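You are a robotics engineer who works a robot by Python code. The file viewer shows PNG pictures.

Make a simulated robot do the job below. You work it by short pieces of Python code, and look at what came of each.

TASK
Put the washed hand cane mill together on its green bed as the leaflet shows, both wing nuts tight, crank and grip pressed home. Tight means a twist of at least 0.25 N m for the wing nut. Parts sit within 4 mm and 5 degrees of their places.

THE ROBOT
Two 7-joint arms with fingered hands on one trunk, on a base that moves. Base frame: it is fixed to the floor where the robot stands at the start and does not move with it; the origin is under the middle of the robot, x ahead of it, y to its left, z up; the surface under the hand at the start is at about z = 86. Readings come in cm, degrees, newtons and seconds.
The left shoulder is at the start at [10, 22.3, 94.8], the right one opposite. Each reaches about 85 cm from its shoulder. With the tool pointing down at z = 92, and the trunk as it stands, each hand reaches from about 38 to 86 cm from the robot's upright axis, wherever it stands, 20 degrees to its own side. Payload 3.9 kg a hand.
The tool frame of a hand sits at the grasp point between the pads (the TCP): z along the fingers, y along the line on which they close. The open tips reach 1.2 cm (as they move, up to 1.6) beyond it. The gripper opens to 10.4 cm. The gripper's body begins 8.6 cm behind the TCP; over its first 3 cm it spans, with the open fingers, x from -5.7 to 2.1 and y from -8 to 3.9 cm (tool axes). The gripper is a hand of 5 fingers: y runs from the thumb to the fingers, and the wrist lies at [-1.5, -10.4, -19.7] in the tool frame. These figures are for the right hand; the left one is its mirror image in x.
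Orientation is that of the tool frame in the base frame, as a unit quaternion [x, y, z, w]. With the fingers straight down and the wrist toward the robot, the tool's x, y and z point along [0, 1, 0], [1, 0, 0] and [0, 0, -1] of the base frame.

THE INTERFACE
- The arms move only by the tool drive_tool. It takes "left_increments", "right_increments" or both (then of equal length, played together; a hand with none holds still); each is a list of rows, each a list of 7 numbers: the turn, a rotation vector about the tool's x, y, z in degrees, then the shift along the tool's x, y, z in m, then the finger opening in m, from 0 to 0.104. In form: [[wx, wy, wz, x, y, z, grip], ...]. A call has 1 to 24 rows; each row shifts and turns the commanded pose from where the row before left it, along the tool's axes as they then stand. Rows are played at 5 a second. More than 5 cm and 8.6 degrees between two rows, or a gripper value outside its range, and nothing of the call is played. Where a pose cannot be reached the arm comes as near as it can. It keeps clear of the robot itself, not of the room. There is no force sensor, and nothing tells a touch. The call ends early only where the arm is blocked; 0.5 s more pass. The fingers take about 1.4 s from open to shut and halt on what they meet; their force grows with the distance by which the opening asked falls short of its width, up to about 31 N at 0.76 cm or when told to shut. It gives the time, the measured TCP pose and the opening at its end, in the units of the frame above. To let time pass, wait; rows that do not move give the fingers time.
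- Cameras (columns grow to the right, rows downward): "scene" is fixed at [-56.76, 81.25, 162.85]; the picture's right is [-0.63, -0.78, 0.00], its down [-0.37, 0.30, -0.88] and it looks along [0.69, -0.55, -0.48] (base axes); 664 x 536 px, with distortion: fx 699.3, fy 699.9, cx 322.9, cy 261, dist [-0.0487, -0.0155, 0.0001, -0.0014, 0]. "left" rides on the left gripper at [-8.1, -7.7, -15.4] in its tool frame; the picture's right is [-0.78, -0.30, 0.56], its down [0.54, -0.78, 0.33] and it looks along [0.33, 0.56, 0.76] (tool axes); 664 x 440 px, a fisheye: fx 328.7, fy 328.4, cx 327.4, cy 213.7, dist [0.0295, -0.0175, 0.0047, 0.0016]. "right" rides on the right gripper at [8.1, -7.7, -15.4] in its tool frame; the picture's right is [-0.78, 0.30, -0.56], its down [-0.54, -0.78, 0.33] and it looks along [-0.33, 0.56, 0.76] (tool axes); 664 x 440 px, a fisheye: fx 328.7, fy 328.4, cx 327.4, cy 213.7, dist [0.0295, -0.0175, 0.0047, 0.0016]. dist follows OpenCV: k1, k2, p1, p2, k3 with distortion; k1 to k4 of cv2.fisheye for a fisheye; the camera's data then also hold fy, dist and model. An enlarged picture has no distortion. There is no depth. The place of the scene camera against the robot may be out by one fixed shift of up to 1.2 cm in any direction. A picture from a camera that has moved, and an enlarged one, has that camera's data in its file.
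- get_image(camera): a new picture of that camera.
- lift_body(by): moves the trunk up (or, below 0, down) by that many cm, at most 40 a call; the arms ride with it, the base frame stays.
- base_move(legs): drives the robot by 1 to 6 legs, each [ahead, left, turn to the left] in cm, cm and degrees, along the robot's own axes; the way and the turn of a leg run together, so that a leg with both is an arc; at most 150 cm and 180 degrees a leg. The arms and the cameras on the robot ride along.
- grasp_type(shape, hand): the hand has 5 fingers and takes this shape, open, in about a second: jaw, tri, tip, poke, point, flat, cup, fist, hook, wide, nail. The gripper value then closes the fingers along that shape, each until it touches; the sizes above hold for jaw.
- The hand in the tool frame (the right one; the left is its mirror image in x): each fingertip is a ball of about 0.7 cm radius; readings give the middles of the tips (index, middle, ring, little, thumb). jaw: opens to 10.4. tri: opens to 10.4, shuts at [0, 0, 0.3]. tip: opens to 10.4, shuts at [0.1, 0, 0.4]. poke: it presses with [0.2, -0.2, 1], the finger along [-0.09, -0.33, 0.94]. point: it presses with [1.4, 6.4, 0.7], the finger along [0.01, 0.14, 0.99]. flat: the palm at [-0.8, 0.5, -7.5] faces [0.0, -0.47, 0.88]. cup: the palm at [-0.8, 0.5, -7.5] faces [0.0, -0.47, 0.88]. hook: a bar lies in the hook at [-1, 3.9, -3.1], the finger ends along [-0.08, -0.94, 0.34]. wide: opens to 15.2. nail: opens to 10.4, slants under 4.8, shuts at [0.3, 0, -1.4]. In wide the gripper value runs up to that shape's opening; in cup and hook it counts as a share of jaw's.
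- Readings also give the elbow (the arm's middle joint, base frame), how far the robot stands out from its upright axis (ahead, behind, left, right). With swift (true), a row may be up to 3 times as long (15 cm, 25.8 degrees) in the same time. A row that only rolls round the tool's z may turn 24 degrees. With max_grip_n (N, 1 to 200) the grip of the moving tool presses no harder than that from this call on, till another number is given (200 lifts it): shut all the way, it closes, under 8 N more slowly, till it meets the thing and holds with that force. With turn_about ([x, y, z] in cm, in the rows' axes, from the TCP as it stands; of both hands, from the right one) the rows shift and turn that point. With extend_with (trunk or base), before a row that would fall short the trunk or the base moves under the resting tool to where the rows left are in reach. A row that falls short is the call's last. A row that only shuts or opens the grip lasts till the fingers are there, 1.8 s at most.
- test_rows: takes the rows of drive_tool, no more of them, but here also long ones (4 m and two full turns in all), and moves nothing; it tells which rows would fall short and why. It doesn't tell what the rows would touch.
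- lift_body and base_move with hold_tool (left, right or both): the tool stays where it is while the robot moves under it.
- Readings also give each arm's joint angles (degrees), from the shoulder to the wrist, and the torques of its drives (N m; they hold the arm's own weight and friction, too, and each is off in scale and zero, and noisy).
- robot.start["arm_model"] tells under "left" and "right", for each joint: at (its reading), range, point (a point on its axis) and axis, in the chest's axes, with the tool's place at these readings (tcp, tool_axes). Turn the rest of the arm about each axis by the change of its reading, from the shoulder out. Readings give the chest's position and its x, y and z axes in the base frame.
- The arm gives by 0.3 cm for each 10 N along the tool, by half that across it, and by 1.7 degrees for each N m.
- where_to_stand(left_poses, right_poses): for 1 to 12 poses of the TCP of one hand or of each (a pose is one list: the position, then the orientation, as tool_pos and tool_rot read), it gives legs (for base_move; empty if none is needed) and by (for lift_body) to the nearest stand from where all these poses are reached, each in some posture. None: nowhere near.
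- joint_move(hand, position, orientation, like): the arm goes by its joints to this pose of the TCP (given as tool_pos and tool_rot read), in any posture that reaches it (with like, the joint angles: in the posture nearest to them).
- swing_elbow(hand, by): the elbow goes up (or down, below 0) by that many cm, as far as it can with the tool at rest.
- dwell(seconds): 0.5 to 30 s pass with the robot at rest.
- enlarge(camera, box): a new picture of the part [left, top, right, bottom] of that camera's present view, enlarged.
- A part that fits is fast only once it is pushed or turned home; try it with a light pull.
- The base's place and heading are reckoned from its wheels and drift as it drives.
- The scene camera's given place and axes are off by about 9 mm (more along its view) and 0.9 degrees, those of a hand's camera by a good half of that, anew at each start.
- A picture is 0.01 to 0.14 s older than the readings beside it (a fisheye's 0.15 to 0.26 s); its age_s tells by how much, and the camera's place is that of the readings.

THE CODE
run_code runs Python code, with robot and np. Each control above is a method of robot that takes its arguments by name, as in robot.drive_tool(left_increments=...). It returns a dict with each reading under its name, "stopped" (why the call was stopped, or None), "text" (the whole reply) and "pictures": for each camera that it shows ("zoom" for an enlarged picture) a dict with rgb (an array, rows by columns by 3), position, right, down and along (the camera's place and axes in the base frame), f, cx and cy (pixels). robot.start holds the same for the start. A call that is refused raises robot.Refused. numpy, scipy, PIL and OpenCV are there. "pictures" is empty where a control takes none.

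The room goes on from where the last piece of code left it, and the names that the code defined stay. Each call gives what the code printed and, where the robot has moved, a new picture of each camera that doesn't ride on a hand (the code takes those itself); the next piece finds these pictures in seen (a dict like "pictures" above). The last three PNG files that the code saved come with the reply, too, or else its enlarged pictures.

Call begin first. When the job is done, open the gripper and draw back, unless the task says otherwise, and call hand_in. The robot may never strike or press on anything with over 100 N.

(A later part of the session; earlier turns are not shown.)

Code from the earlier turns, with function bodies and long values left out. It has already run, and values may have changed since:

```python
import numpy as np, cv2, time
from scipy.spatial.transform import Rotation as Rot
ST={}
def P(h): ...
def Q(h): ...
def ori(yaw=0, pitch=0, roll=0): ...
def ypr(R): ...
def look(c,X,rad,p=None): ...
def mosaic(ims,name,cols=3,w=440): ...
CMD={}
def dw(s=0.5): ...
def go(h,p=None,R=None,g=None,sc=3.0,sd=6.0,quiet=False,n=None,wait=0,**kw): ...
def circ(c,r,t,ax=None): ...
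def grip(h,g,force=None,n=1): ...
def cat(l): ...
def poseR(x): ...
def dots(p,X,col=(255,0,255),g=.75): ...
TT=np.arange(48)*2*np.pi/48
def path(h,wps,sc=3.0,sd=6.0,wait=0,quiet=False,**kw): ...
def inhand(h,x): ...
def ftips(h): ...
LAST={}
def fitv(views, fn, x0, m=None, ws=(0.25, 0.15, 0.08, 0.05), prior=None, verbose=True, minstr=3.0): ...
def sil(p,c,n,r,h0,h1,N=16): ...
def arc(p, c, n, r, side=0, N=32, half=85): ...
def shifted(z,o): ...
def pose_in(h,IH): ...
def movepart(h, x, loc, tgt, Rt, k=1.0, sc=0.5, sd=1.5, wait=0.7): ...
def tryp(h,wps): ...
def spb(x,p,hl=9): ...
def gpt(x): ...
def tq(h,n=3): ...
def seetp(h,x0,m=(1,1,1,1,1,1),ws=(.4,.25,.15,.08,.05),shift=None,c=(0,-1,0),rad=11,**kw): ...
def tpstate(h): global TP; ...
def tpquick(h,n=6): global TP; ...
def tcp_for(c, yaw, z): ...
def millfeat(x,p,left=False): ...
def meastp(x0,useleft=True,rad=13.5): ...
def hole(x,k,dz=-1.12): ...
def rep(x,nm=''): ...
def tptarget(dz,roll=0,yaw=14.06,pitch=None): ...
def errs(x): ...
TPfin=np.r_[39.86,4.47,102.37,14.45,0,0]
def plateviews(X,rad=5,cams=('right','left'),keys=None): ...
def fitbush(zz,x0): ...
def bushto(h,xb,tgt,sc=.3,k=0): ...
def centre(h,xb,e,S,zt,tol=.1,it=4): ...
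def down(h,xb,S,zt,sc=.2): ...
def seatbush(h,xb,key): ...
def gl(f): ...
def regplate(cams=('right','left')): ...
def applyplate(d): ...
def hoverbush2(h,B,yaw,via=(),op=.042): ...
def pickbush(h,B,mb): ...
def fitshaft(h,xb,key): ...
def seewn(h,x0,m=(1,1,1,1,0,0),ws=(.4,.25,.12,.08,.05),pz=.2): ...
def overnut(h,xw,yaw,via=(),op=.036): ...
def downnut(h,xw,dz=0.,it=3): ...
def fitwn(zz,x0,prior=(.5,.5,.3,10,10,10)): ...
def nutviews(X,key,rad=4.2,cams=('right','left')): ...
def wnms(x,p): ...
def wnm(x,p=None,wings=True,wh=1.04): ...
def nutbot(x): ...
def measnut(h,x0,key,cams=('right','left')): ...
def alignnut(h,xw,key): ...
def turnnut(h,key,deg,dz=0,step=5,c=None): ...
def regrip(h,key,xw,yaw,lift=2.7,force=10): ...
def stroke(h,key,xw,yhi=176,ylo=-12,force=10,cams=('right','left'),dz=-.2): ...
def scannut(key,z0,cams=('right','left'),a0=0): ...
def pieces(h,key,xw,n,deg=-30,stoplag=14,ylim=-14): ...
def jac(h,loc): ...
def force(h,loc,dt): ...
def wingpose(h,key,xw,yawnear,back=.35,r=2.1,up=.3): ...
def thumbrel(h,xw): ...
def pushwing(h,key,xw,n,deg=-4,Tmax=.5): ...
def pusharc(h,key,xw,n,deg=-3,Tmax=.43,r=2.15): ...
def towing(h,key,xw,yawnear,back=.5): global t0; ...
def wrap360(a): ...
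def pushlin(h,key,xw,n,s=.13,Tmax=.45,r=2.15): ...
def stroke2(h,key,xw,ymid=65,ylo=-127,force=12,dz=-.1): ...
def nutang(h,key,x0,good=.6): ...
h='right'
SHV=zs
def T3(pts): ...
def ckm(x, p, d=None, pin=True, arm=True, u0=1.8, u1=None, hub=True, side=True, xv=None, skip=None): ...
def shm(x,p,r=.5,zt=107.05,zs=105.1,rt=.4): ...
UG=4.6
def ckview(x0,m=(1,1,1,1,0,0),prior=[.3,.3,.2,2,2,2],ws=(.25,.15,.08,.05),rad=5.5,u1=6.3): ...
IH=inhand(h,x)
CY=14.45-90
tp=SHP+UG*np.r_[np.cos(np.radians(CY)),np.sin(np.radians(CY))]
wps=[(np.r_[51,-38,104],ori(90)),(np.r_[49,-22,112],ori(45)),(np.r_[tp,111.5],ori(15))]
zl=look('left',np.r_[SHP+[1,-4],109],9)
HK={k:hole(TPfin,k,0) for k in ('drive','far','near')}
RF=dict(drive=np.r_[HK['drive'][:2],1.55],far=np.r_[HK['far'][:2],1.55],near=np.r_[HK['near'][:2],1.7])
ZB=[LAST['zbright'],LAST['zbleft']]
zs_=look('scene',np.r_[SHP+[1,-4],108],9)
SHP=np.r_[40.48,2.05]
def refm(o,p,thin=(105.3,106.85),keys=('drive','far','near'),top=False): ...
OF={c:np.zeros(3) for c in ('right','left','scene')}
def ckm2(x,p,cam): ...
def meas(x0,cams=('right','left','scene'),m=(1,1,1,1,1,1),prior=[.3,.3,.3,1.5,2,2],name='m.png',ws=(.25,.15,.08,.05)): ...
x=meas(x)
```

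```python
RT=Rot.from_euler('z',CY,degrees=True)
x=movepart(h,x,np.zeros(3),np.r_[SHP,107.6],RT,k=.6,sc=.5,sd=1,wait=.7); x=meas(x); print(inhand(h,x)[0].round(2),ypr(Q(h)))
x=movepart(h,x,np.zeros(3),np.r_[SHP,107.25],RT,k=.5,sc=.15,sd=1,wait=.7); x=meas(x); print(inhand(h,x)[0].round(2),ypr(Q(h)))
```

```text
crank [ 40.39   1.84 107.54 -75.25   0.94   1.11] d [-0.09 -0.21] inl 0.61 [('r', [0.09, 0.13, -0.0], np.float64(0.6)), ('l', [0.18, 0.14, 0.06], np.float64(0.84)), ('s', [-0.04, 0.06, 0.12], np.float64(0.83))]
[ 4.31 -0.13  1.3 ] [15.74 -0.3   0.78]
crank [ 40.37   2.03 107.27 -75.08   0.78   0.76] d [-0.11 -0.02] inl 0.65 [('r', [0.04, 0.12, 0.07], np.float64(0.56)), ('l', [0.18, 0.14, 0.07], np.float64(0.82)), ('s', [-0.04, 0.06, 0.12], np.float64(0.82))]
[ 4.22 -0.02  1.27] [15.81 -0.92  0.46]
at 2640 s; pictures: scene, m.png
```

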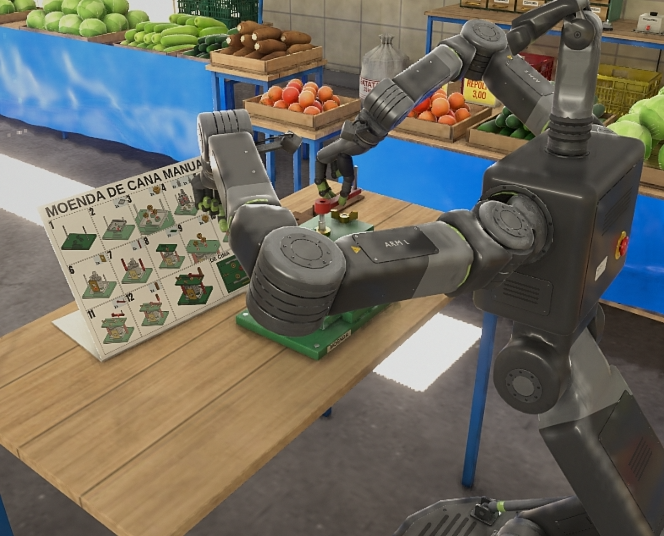

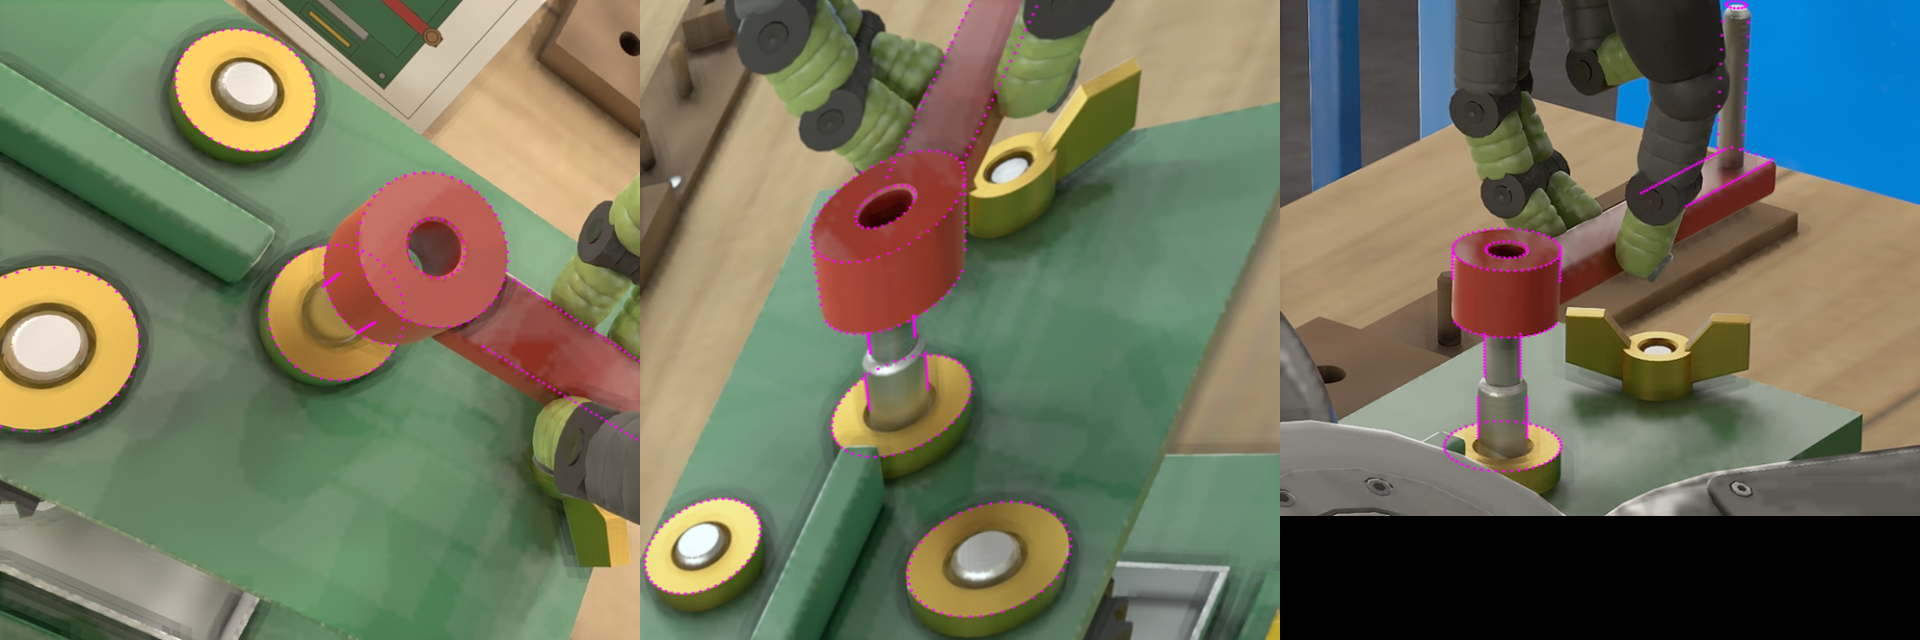

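```python
go(h,CMD[h][0]+[.1,.02,-.1],sc=.08,wait=.6,quiet=True); x=meas(x+[.1,0,-.1,0,0,0],ws=(.15,.08,.05)); t0=tq(h,2)
for i in range(4):
    d=np.clip((SHP-x[:2])*.7,-.1,.1); dz=-.25 if np.linalg.norm(SHP-x[:2])<.12 else 0
    go(h,CMD[h][0]+np.r_[d,dz],sc=.1,wait=.6,quiet=True); x=meas(x+np.r_[d,dz*.7,0,0,0],ws=(.2,.12,.08,.05))
    F,_=force(h,np.array([0,0,1.]),tq(h,2)-t0); print('   F',F.round(1),'ih',inhand(h,x)[0].round(2),'P',P(h).round(2))
    if F[2]<-2.5 or x[4]>2.8: break
```

```text
crank [ 40.67   2.13 107.12 -76.71  -0.25   0.46] d [0.19 0.08] inl 0.51 [('r', [-0.13, 0.2, 0.04], np.float64(0.68)), ('l', [0.18, 0.14, 0.07], np.float64(0.82)), ('s', [-0.04, 0.06, 0.12], np.float64(0.81))]
crank [ 40.5    2.09 107.08 -76.29  -0.29   0.55] d [0.02 0.04] inl 0.66 [('r', [0.11, 0.17, -0.01], np.float64(0.55)), ('l', [0.18, 0.14, 0.07], np.float64(0.78)), ('s', [-0.04, 0.05, 0.12], np.float64(0.8))]
   F [ 0.   0.4 -0.1] ih [ 4.21 -0.09  1.34] P [ 41.75  -1.94 108.38]
crank [ 40.47   1.91 106.92 -76.52   0.31   0.35] d [-0.01 -0.14] inl 0.69 [('r', [0.06, 0.11, 0.08], np.float64(0.61)), ('l', [0.16, 0.15, 0.1], np.float64(0.8)), ('s', [-0.04, 0.03, 0.11], np.float64(0.82))]
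   F [ 0.   0.2 -0.5] ih [ 4.38 -0.09  1.29] P [ 41.78  -2.28 108.17]
crank [ 40.47   2.03 106.8  -76.32  -0.39   0.27] d [-0.01 -0.02] inl 0.69 [('r', [-0.02, 0.24, -0.01], np.float64(0.56)), ('l', [0.17, 0.15, 0.08], np.float64(0.78)), ('s', [-0.02, 0.03, 0.1], np.float64(0.77))]
   F [0.  0.1 0.1] ih [ 4.22 -0.13  1.4 ] P [ 41.76  -2.   108.16]
crank [ 40.44   2.11 106.65 -76.15   0.53   0.9 ] d [-0.04  0.06] inl 0.65 [('r', [0.04, 0.27, -0.07], np.float64(0.58)), ('l', [0.2, 0.13, 0.04], np.float64(0.88)), ('s', [-0.01, 0.04, 0.1], np.float64(0.77))]
   F [-0.1  0.2 -0.1] ih [ 4.32 -0.07  1.29] P [ 41.71  -2.03 107.9 ]
at 2652 s; pictures: scene, m.png
```

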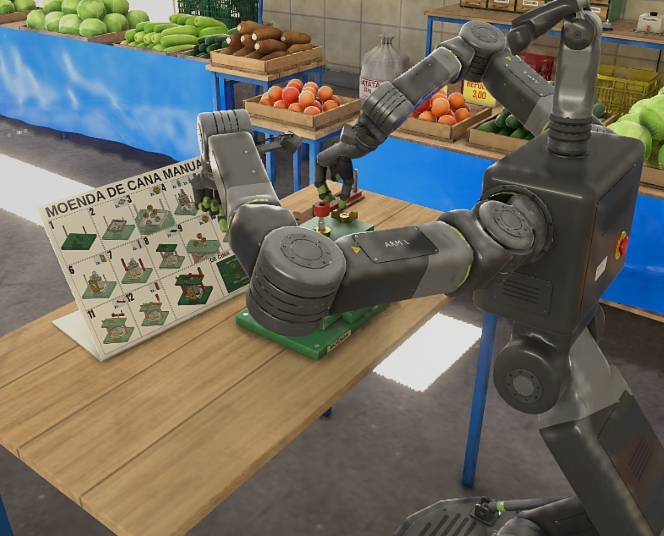

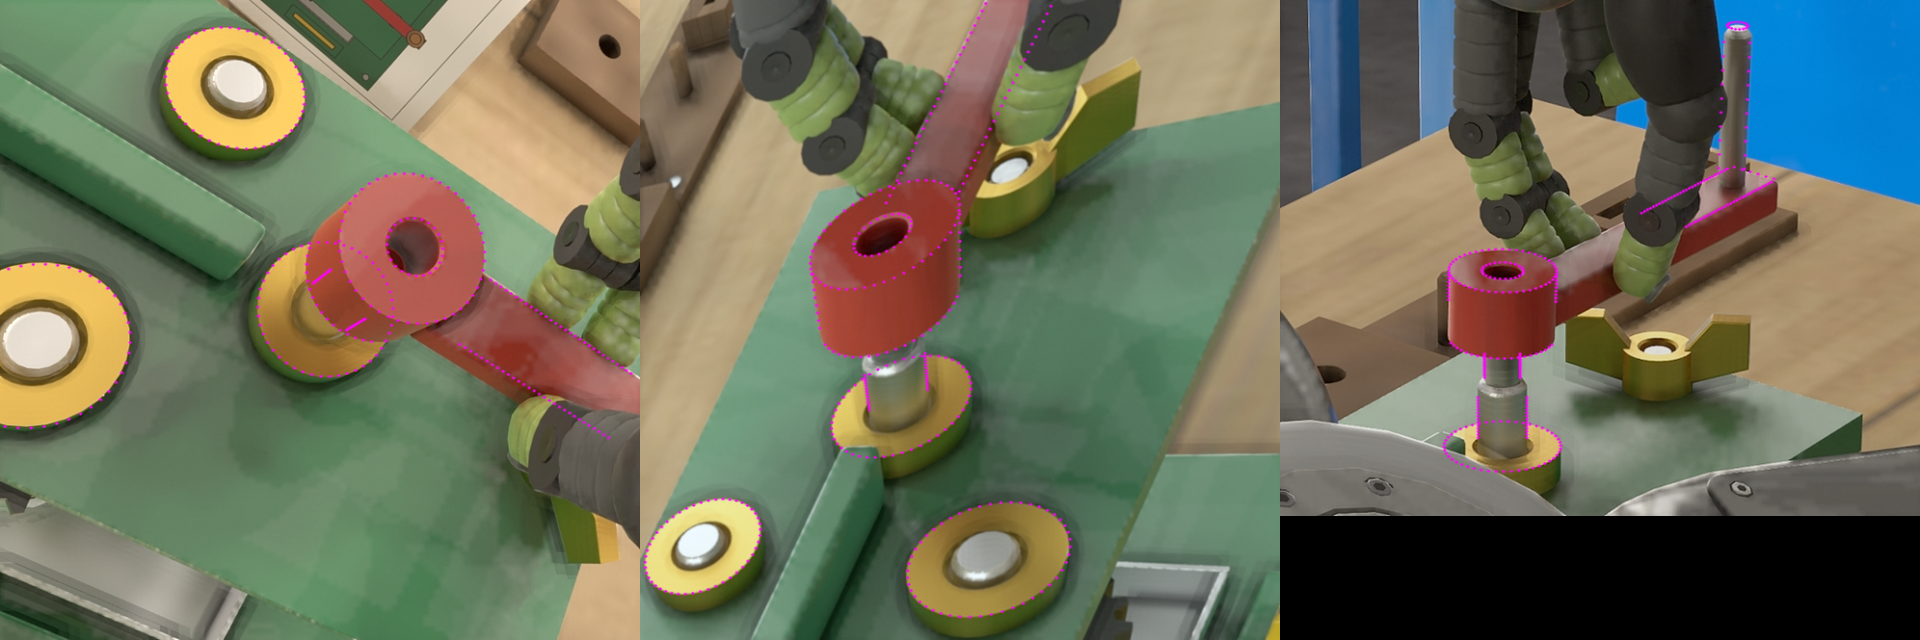

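```python
for i in range(7):
    d=np.clip(-F[:2]*.03,-.05,.05); dz=-.25
    go(h,CMD[h][0]+np.r_[d,dz],sc=.1,wait=.6,quiet=True); x=meas(x+np.r_[0,0,dz*.7,0,0,0],ws=(.2,.12,.08,.05))
    F,_=force(h,np.array([0,0,1.]),tq(h,2)-t0); print('   F',F.round(1),'ih',inhand(h,x)[0].round(2),'P',P(h).round(2),ST['right_grip_width'])
    if F[2]<-3 or x[4]>2.8 or x[2]<105.2: break
```

```text
crank [ 40.52   2.07 106.35 -75.91   0.09   0.64] d [0.04 0.02] inl 0.65 [('r', [0.01, 0.17, -0.02], np.float64(0.62)), ('l', [0.24, 0.11, -0.01], np.float64(0.87)), ('s', [-0.03, 0.07, 0.11], np.float64(0.72))]
   F [-0.2  0.1  0.3] ih [ 4.3  -0.23  1.36] P [ 41.93  -2.01 107.67] 0.96
crank [ 40.43   2.05 106.14 -75.04   0.13  -0.41] d [-0.05  0.  ] inl 0.65 [('r', [0.02, 0.28, -0.04], np.float64(0.57)), ('l', [0.22, 0.11, 0.0], np.float64(0.9)), ('s', [-0.04, 0.07, 0.12], np.float64(0.68))]
   F [-0.4 -0.1 -0. ] ih [ 4.27 -0.11  1.42] P [ 41.72  -2.03 107.53] 0.96
crank [ 40.44   2.06 105.83 -75.84  -0.44  -0.55] d [-0.04  0.01] inl 0.66 [('r', [0.14, 0.29, -0.15], np.float64(0.62)), ('l', [0.21, 0.12, 0.02], np.float64(0.85)), ('s', [-0.06, 0.08, 0.12], np.float64(0.72))]
   F [-0.8  0.4 -0. ] ih [ 4.29 -0.14  1.38] P [ 41.76  -2.04 107.18] 0.97
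crank [ 40.48   2.   105.61 -75.06  -1.01  -0.02] d [ 0.   -0.05] inl 0.60 [('r', [0.08, 0.24, -0.03], np.float64(0.64)), ('l', [0.23, 0.11, -0.0], np.float64(0.83)), ('s', [-0.07, 0.09, 0.13], np.float64(0.74))]
   F [-0.   0.2  0. ] ih [ 4.29 -0.19  1.51] P [ 41.88  -2.08 107.09] 0.96
crank [ 40.52   2.08 105.43 -76.37  -1.2    0.55] d [0.04 0.03] inl 0.65 [('r', [0.07, 0.22, -0.13], np.float64(0.63)), ('l', [0.24, 0.1, -0.02], np.float64(0.74)), ('s', [-0.08, 0.13, 0.15], np.float64(0.7))]
   F [-0.2  0.1  0.1] ih [4.31 0.02 1.39] P [ 41.71  -2.07 106.78] 0.96
crank [ 40.5    2.1  105.32 -75.61   0.99   0.44] d [0.02 0.05] inl 0.63 [('r', [0.09, 0.29, -0.08], np.float64(0.64)), ('l', [0.24, 0.1, -0.02], np.float64(0.77)), ('s', [-0.1, 0.15, 0.17], np.float64(0.71))]
   F [-0.8  1.7 -0.5] ih [ 4.29 -0.13  1.23] P [ 41.82  -1.99 106.51] 0.96
crank [ 40.5    2.08 105.32 -75.65   3.29   0.07] d [0.02 0.03] inl 0.60 [('r', [0.03, 0.25, 0.03], np.float64(0.63)), ('l', [0.24, 0.1, -0.01], np.float64(0.8)), ('s', [-0.12, 0.17, 0.18], np.float64(0.68))]
   F [-0.5  0.3 -3.2] ih [ 4.43 -0.18  1.07] P [ 41.9   -2.14 106.36] 0.88
at 2669 s; pictures: scene, m.png
```

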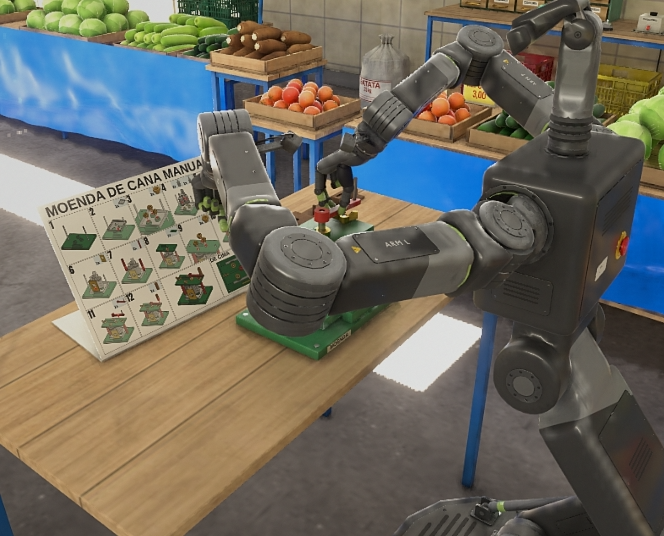

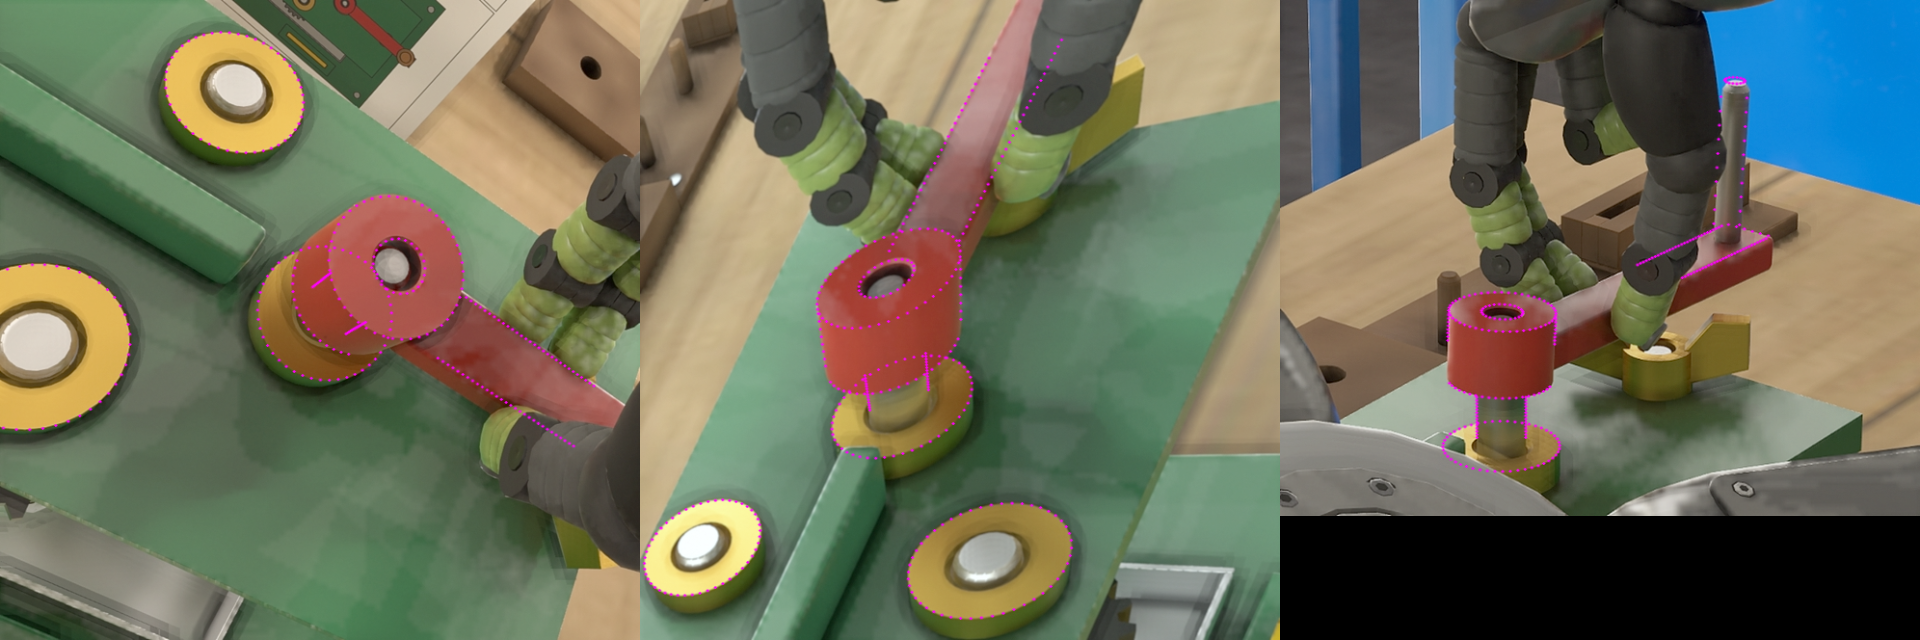

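```python
go(h,CMD[h][0]+[0,0,.28],sc=.1,wait=.6,quiet=True); x=meas(x-[0,0,0,0,2,0],ws=(.2,.12,.08,.05))
grip(h,.034); dw()
go(h,CMD[h][0]+[0,0,3.5],sc=.5,wait=.6)
x=meas(x,ws=(.2,.12,.08,.05)); XREST=x.copy()
```

```text
crank [ 40.52   2.07 105.33 -75.32   1.95  -0.45] d [0.04 0.02] inl 0.63 [('r', [0.09, 0.26, -0.03], np.float64(0.63)), ('l', [0.24, 0.1, -0.02], np.float64(0.77)), ('s', [-0.14, 0.18, 0.19], np.float64(0.71))]
R t2676 [ 41.86  -2.01 110.12] ypr [15.9 -0.8  0.4] g 3.15 e [0.01 0.04 0.06] [ 0.1 -0.2  0. ] q [ 121   15 -100  108   80  -80   93]
crank [ 40.48   2.09 105.34 -74.4    3.33   0.12] d [0.   0.04] inl 0.70 [('r', [0.05, 0.24, 0.02], np.float64(0.65)), ('l', [0.24, 0.12, -0.01], np.float64(0.82)), ('s', [-0.15, 0.17, 0.19], np.float64(0.67))]
at 2675 s; pictures: scene, m.png
```

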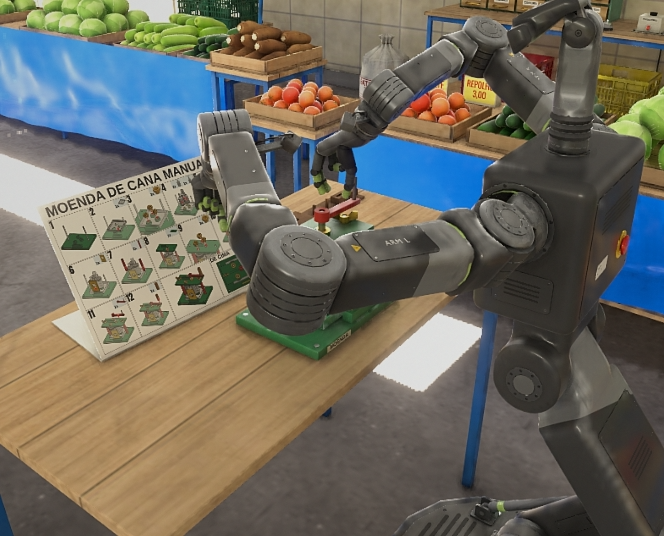

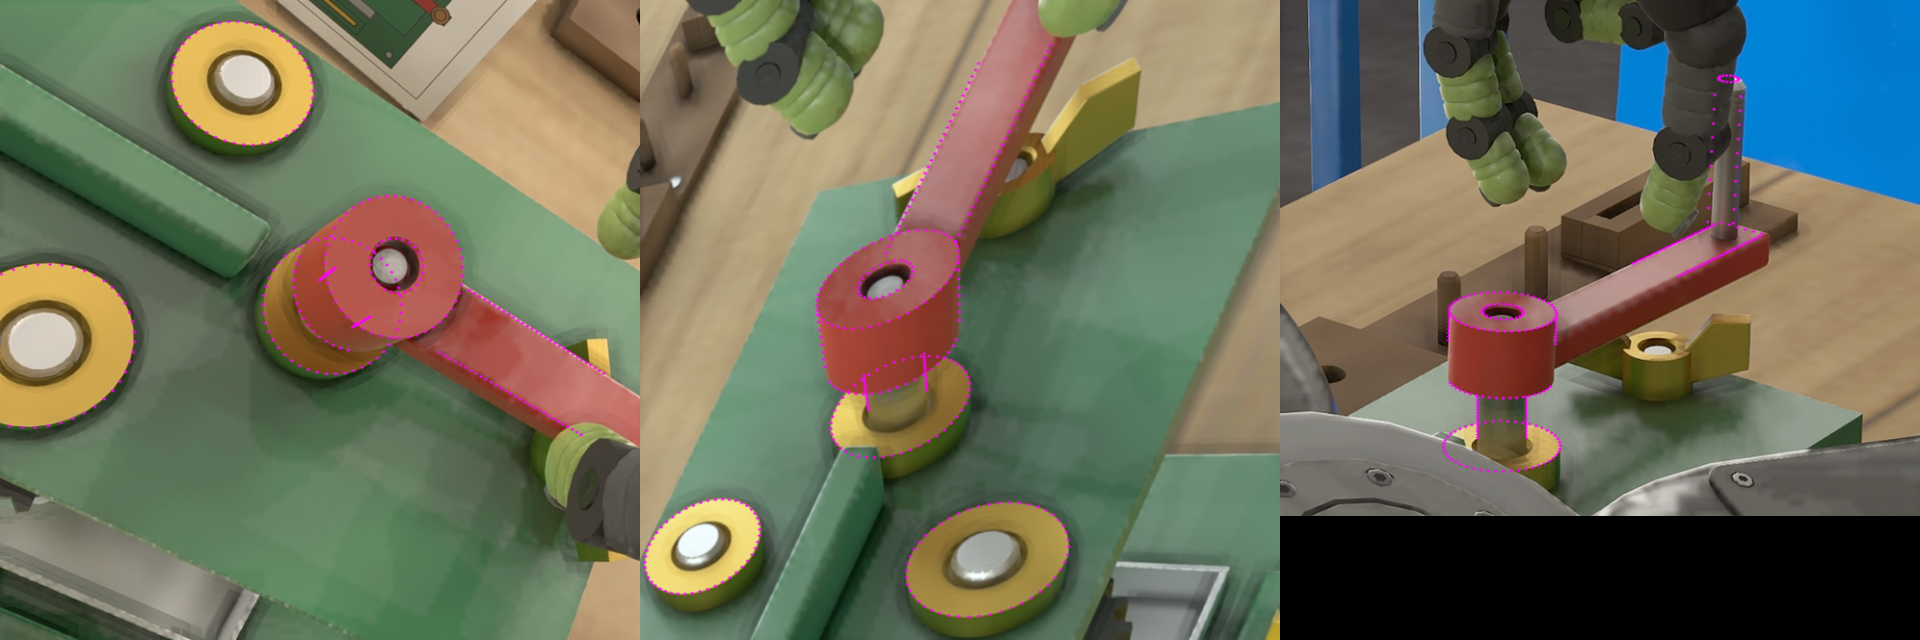

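```python
grip(h,.003,force=31); dw(); print(ftips(h))
Rp=ori(14.5); tp=np.r_[SHP+[.06,.22],0]-.15*Rp.apply([0,1,0])
go(h,np.r_[tp[:2],110.3],Rp,sc=1,wait=.6)
go(h,np.r_[tp[:2],108.85],Rp,sc=.4,wait=.6); x=meas(x,ws=(.12,.08,.05),cams=('right','left','scene'))
e=np.r_[SHP+OF['right'][:2],0]-.15*Rp.apply([0,1,0])-P(h); print(e)
go(h,CMD[h][0]+[e[0]*.7,e[1]*.7,-.1],sc=.1,wait=.6); t0=tq(h,3); x=meas(x,ws=(.12,.08,.05))
```

```text
[[0.89, 0.84, 0.51], [-0.92, 0.94, 0.37], [0.0, -1.0, 0.31]]
R t2680 [ 40.47   2.19 110.29] ypr [14.8 -0.2  0.3] g 0.3 e [ 0.08 -0.04 -0.01] [0.2 0.3 0.2] q [122   7 -99 102  81 -81  96]
R t2682 [ 40.34   2.26 108.99] ypr [14.3 -0.4  0.1] g 0.3 e [-0.05  0.03  0.14] [ 0.   0.4 -0.2] q [ 120    7 -100  103   79  -80   98]
crank [ 40.49   2.08 105.34 -75.     2.97   0.21] d [0.01 0.03] inl 0.52 [('r', [0.11, 0.28, 0.02], np.float64(0.56)), ('l', [0.23, 0.12, -0.0], np.float64(0.81)), ('s', [-0.15, 0.17, 0.19], np.float64(0.68))]
[   0.1     0.03 -108.99]
R t2683 [ 40.32   2.33 108.72] ypr [14.3 -0.4  0.1] g 0.3 e [-0.14  0.08 -0.03] [ 0.   0.4 -0.2] q [ 120    7 -100  103   79  -80   98]
crank [ 40.48   2.09 105.34 -75.01   2.96   0.21] d [0.   0.04] inl 0.48 [('r', [0.1, 0.2, 0.1], np.float64(0.58)), ('l', [0.23, 0.11, -0.0], np.float64(0.81)), ('s', [-0.15, 0.17, 0.19], np.float64(0.7))]
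at 2684 s; pictures: scene, m.png
```

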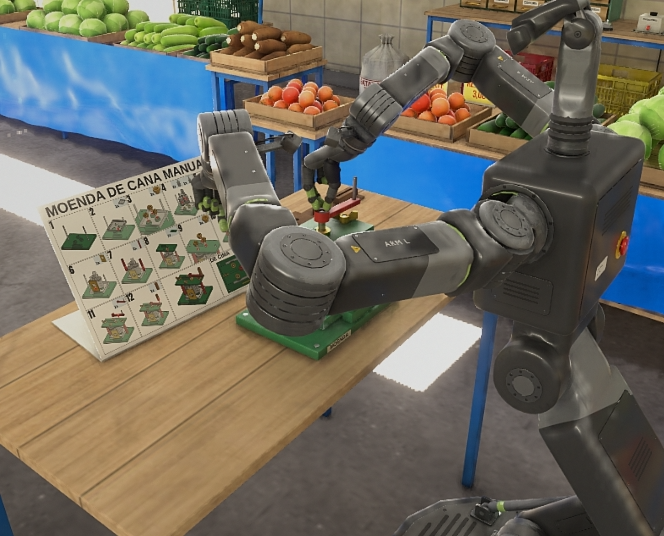

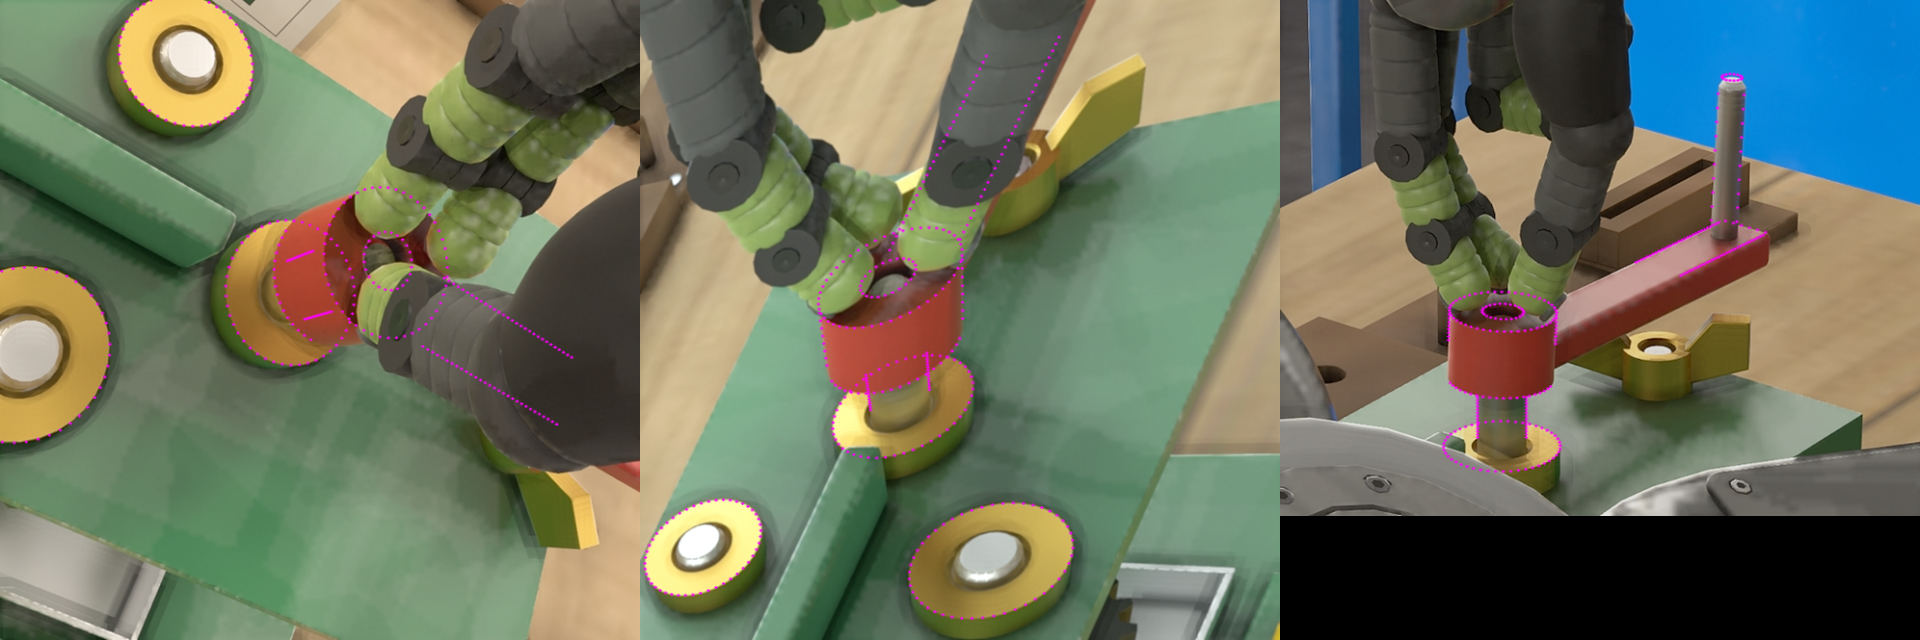

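```python
go(h,CMD[h][0]+Q(h).apply([.06,0,0]),sc=.1,quiet=True)
def presslog(n,step=.18,Fmax=40):
    global x,F
    for i in range(n):
        go(h,CMD[h][0]+[0,0,-step],sc=.07,wait=.5,quiet=True); F,_=force(h,np.array([0,0,1.]),tq(h,2)-t0)
        x=meas(x,ws=(.15,.08,.05),cams=('left','scene'),prior=[.1,.1,.3,1,2,2]); print('   F',F.round(1),'P',P(h).round(2),'lag',(P(h)-CMD[h][0]).round(2),ftips(h))
        if -F[2]>Fmax: break
presslog(8,Fmax=32)
```

```text
crank [ 40.47   2.07 105.31 -74.08   2.8   -0.16] d [-0.01  0.02] inl 0.41 [('l', [0.23, 0.09, 0.01], np.float64(0.81)), ('s', [-0.16, 0.17, 0.19], np.float64(0.7))]
   F [-0.4 -0.2 -1.9] P [ 40.38   2.31 108.62] lag [-0.07 -0.    0.05] [[0.82, 0.76, 0.28], [-0.92, 0.94, 0.37], [-0.03, -0.93, 0.34]]
crank [ 40.52   1.99 105.23 -74.05   1.45  -0.88] d [ 0.04 -0.06] inl 0.51 [('l', [0.24, 0.11, -0.0], np.float64(0.81)), ('s', [-0.15, 0.15, 0.19], np.float64(0.71))]
   F [-0.1 -0.8 -3.1] P [ 40.56   2.14 108.6 ] lag [ 0.11 -0.17  0.21] [[0.93, 0.86, 0.48], [-0.92, 0.94, 0.37], [-0.05, -1.07, 0.35]]
crank [ 40.53   2.03 105.26 -74.     1.14  -0.39] d [ 0.05 -0.02] inl 0.44 [('l', [0.12, 0.25, 0.01], np.float64(0.76)), ('s', [-0.16, 0.19, 0.21], np.float64(0.68))]
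   F [ 1.8  0.7 -9.3] P [ 40.21   2.35 108.61] lag [-0.24  0.04  0.4 ] [[0.88, 0.88, 0.42], [-0.92, 0.94, 0.37], [-0.04, -0.84, 0.29]]
crank [ 40.58   1.96 105.28 -73.97   0.39  -0.29] d [ 0.1  -0.09] inl 0.48 [('l', [0.12, 0.25, 0.01], np.float64(0.8)), ('s', [-0.15, 0.17, 0.2], np.float64(0.71))]
   F [  1.8  -0.4 -11.6] P [ 40.27   2.08 108.61] lag [-0.18 -0.23  0.58] [[0.79, 0.93, 0.45], [-0.8, 0.92, 0.4], [0.06, -0.96, 0.32]]
crank [ 40.58   1.98 105.3  -73.89  -0.24  -0.01] d [ 0.1  -0.07] inl 0.54 [('l', [0.12, 0.25, 0.01], np.float64(0.75)), ('s', [-0.16, 0.2, 0.22], np.float64(0.68))]
   F [  0.8  -0.2 -13.9] P [ 40.45   2.25 108.64] lag [ 0.   -0.06  0.79] [[0.85, 0.79, 0.34], [-0.9, 0.9, 0.45], [0.01, -0.91, 0.53]]
crank [ 40.58   1.93 105.28 -74.2   -0.26  -0.2 ] d [ 0.1  -0.12] inl 0.56 [('l', [0.17, 0.09, 0.06], np.float64(0.71)), ('s', [-0.16, 0.16, 0.22], np.float64(0.75))]
   F [  1.1  -1.7 -18.6] P [ 40.45   2.23 108.69] lag [ 0.   -0.08  1.02] [[0.83, 0.78, 0.45], [-0.9, 0.82, 0.44], [-0.05, -0.79, 0.2]]
crank [ 40.51   1.94 105.27 -74.13  -0.58  -0.29] d [ 0.03 -0.11] inl 0.51 [('l', [0.16, 0.08, 0.08], np.float64(0.71)), ('s', [-0.17, 0.14, 0.21], np.float64(0.68))]
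   F [  0.1  -1.4 -22. ] P [ 40.54   2.3  108.62] lag [ 0.09 -0.01  1.13] [[0.94, 0.92, 0.39], [-0.94, 0.98, 0.36], [0.01, -1.0, 0.3]]
crank [ 40.52   1.99 105.31 -74.17  -0.36   0.19] d [ 0.04 -0.06] inl 0.55 [('l', [0.01, 0.19, 0.12], np.float64(0.76)), ('s', [-0.16, 0.14, 0.19], np.float64(0.68))]
   F [  1.2  -1.2 -24.9] P [ 40.49   2.39 108.57] lag [0.04 0.08 1.26] [[0.94, 0.92, 0.39], [-0.94, 0.82, 0.45], [-0.08, -0.9, 0.3]]
at 2706 s; pictures: scene, m.png
```

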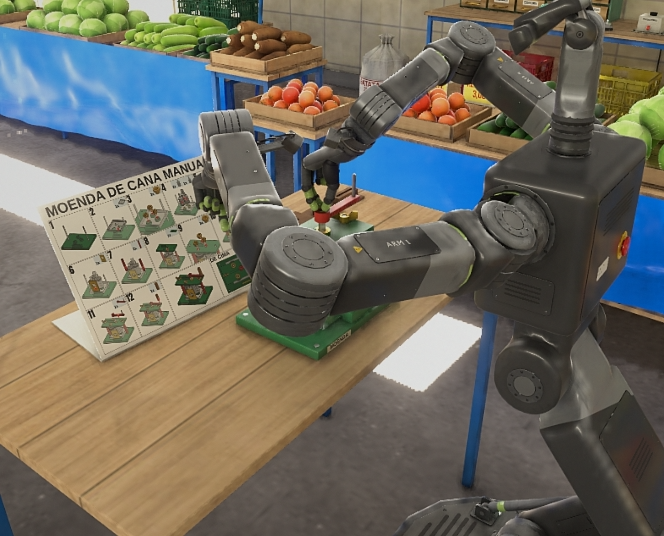

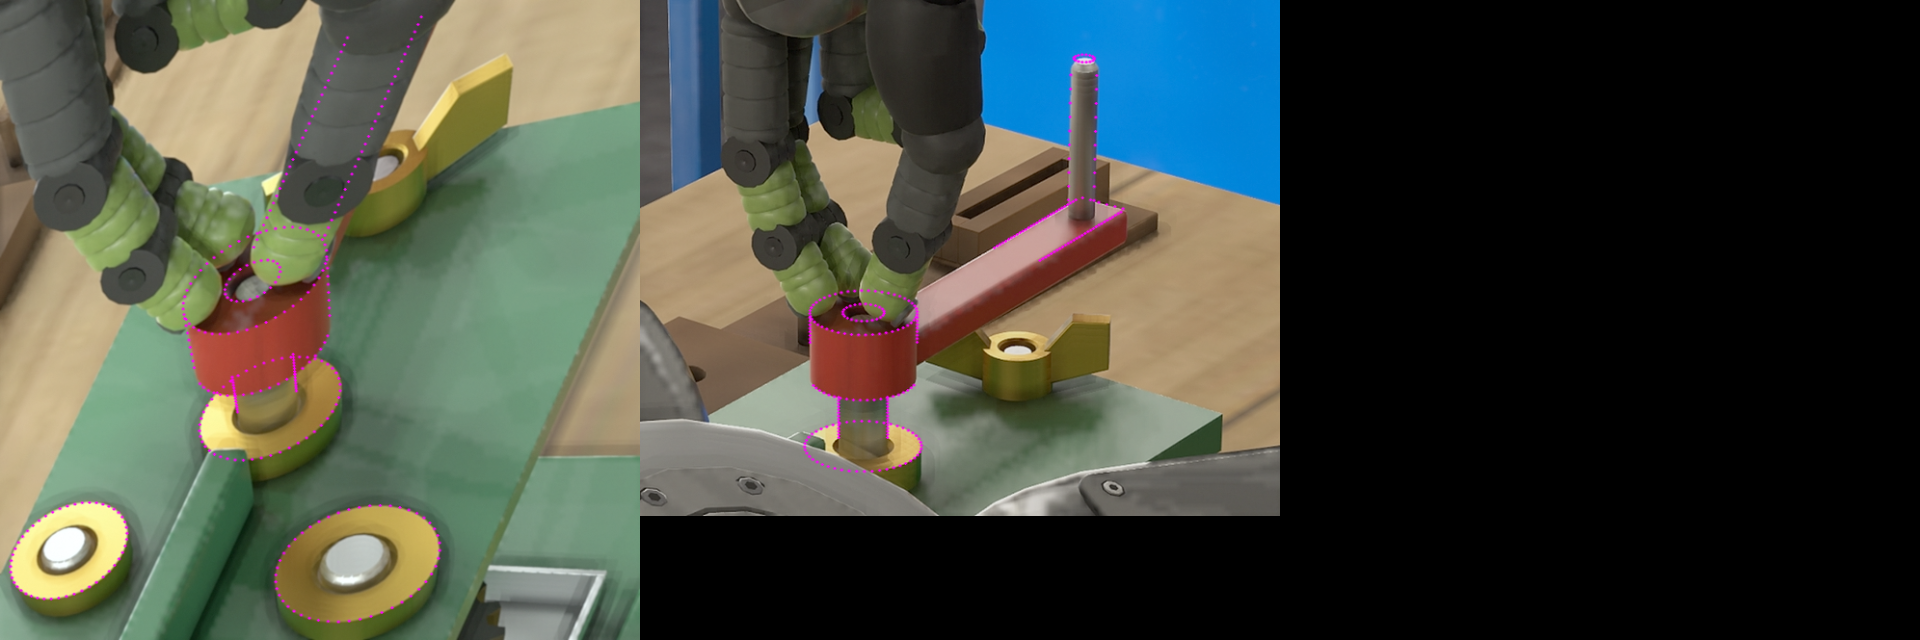

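```python
go(h,CMD[h][0]+[0,0,2.2],sc=.3,wait=.8); dw()
x=meas(x,ws=(.2,.12,.08,.05),prior=[.1,.1,.3,1,2,2])
```

```text
R t2709 [ 40.39   2.28 109.64] ypr [14.3 -0.2  0. ] g 0.33 e [-0.06 -0.03  0.13] [-0.   0.2 -0.2] q [120   7 -99 102  80 -81  96]
crank [ 40.52   2.   105.3  -74.34  -0.4    0.1 ] d [ 0.04 -0.05] inl 0.58 [('r', [-0.02, 0.23, 0.06], np.float64(0.52)), ('l', [-0.08, 0.22, -0.04], np.float64(0.75)), ('s', [-0.15, 0.17, 0.2], np.float64(0.72))]
at 2709 s; pictures: scene, m.png
```

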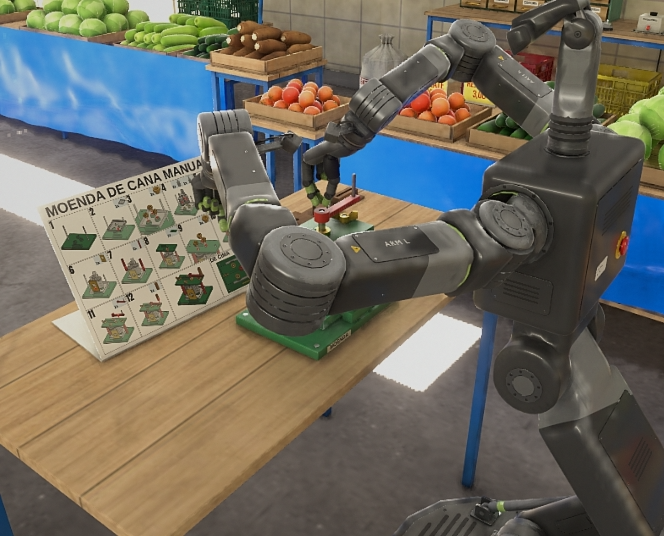

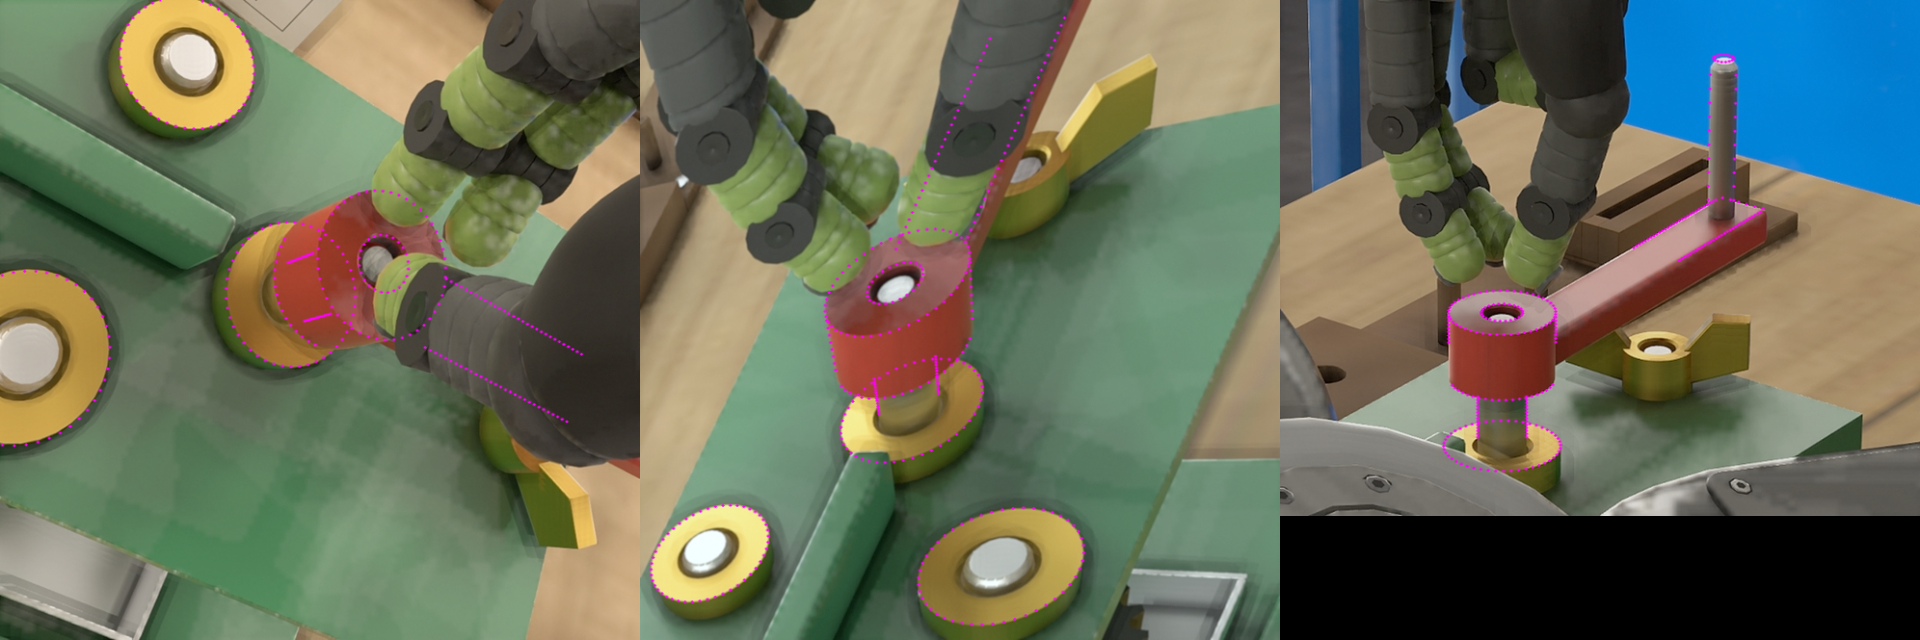

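```python
grip(h,.046,force=4); dw()
tp=np.r_[SHP+[.05,.22],0]
go(h,np.r_[tp[:2],107.0]+.1*Q(h).apply([0,1,0]),sc=.5,wait=.6)
t0=tq(h,2); grip(h,0,force=4); dw(); print(ST['right_grip_width'],ftips(h)); t0=tq(h,2)
for i in range(3):
    go(h,CMD[h][0]+[0,0,.18],sc=.07,wait=.5,quiet=True); F,_=force(h,np.array([0,0,.4]),tq(h,2)-t0)
    x=meas(x,ws=(.2,.12,.08,.05),cams=('left','scene'),prior=[.1,.1,.3,1,2,2]); print('   F',F.round(1),'P',P(h).round(2),'lag',(P(h)-CMD[h][0]).round(2))
    if F[2]>4: break
```

```text
R t2713 [ 40.51   2.17 107.09] ypr [14.3 -0.2  0. ] g 4.53 e [-0.11 -0.12  0.09] [-0.   0.2 -0.2] q [ 119    6 -102  104   77  -80   99]
2.57 [[0.94, 1.9, 0.39], [-0.9, 1.9, 0.45], [0.03, -2.07, 0.3]]
crank [ 40.62   1.89 105.26 -74.58  -0.29  -0.59] d [ 0.14 -0.16] inl 0.60 [('l', [-0.06, 0.21, -0.06], np.float64(0.67)), ('s', [-0.15, 0.14, 0.22], np.float64(0.72))]
   F [0.8 0.3 2.1] P [ 40.64   2.05 107.24] lag [ 0.02 -0.25  0.06]
crank [ 40.7    1.87 105.23 -74.28  -0.1    0.1 ] d [ 0.22 -0.18] inl 0.61 [('l', [-0.07, 0.22, -0.06], np.float64(0.67)), ('s', [-0.17, 0.16, 0.23], np.float64(0.71))]
   F [0.6 0.4 3.3] P [ 40.57   2.01 107.34] lag [-0.05 -0.29 -0.02]
crank [ 40.67   1.85 105.23 -74.05  -0.08   0.08] d [ 0.19 -0.2 ] inl 0.60 [('l', [-0.06, 0.2, -0.06], np.float64(0.67)), ('s', [-0.19, 0.19, 0.25], np.float64(0.71))]
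   F [0.7 0.6 3.1] P [ 40.55   2.16 107.56] lag [-0.07 -0.13  0.02]
at 2724 s; pictures: scene, m.png
```

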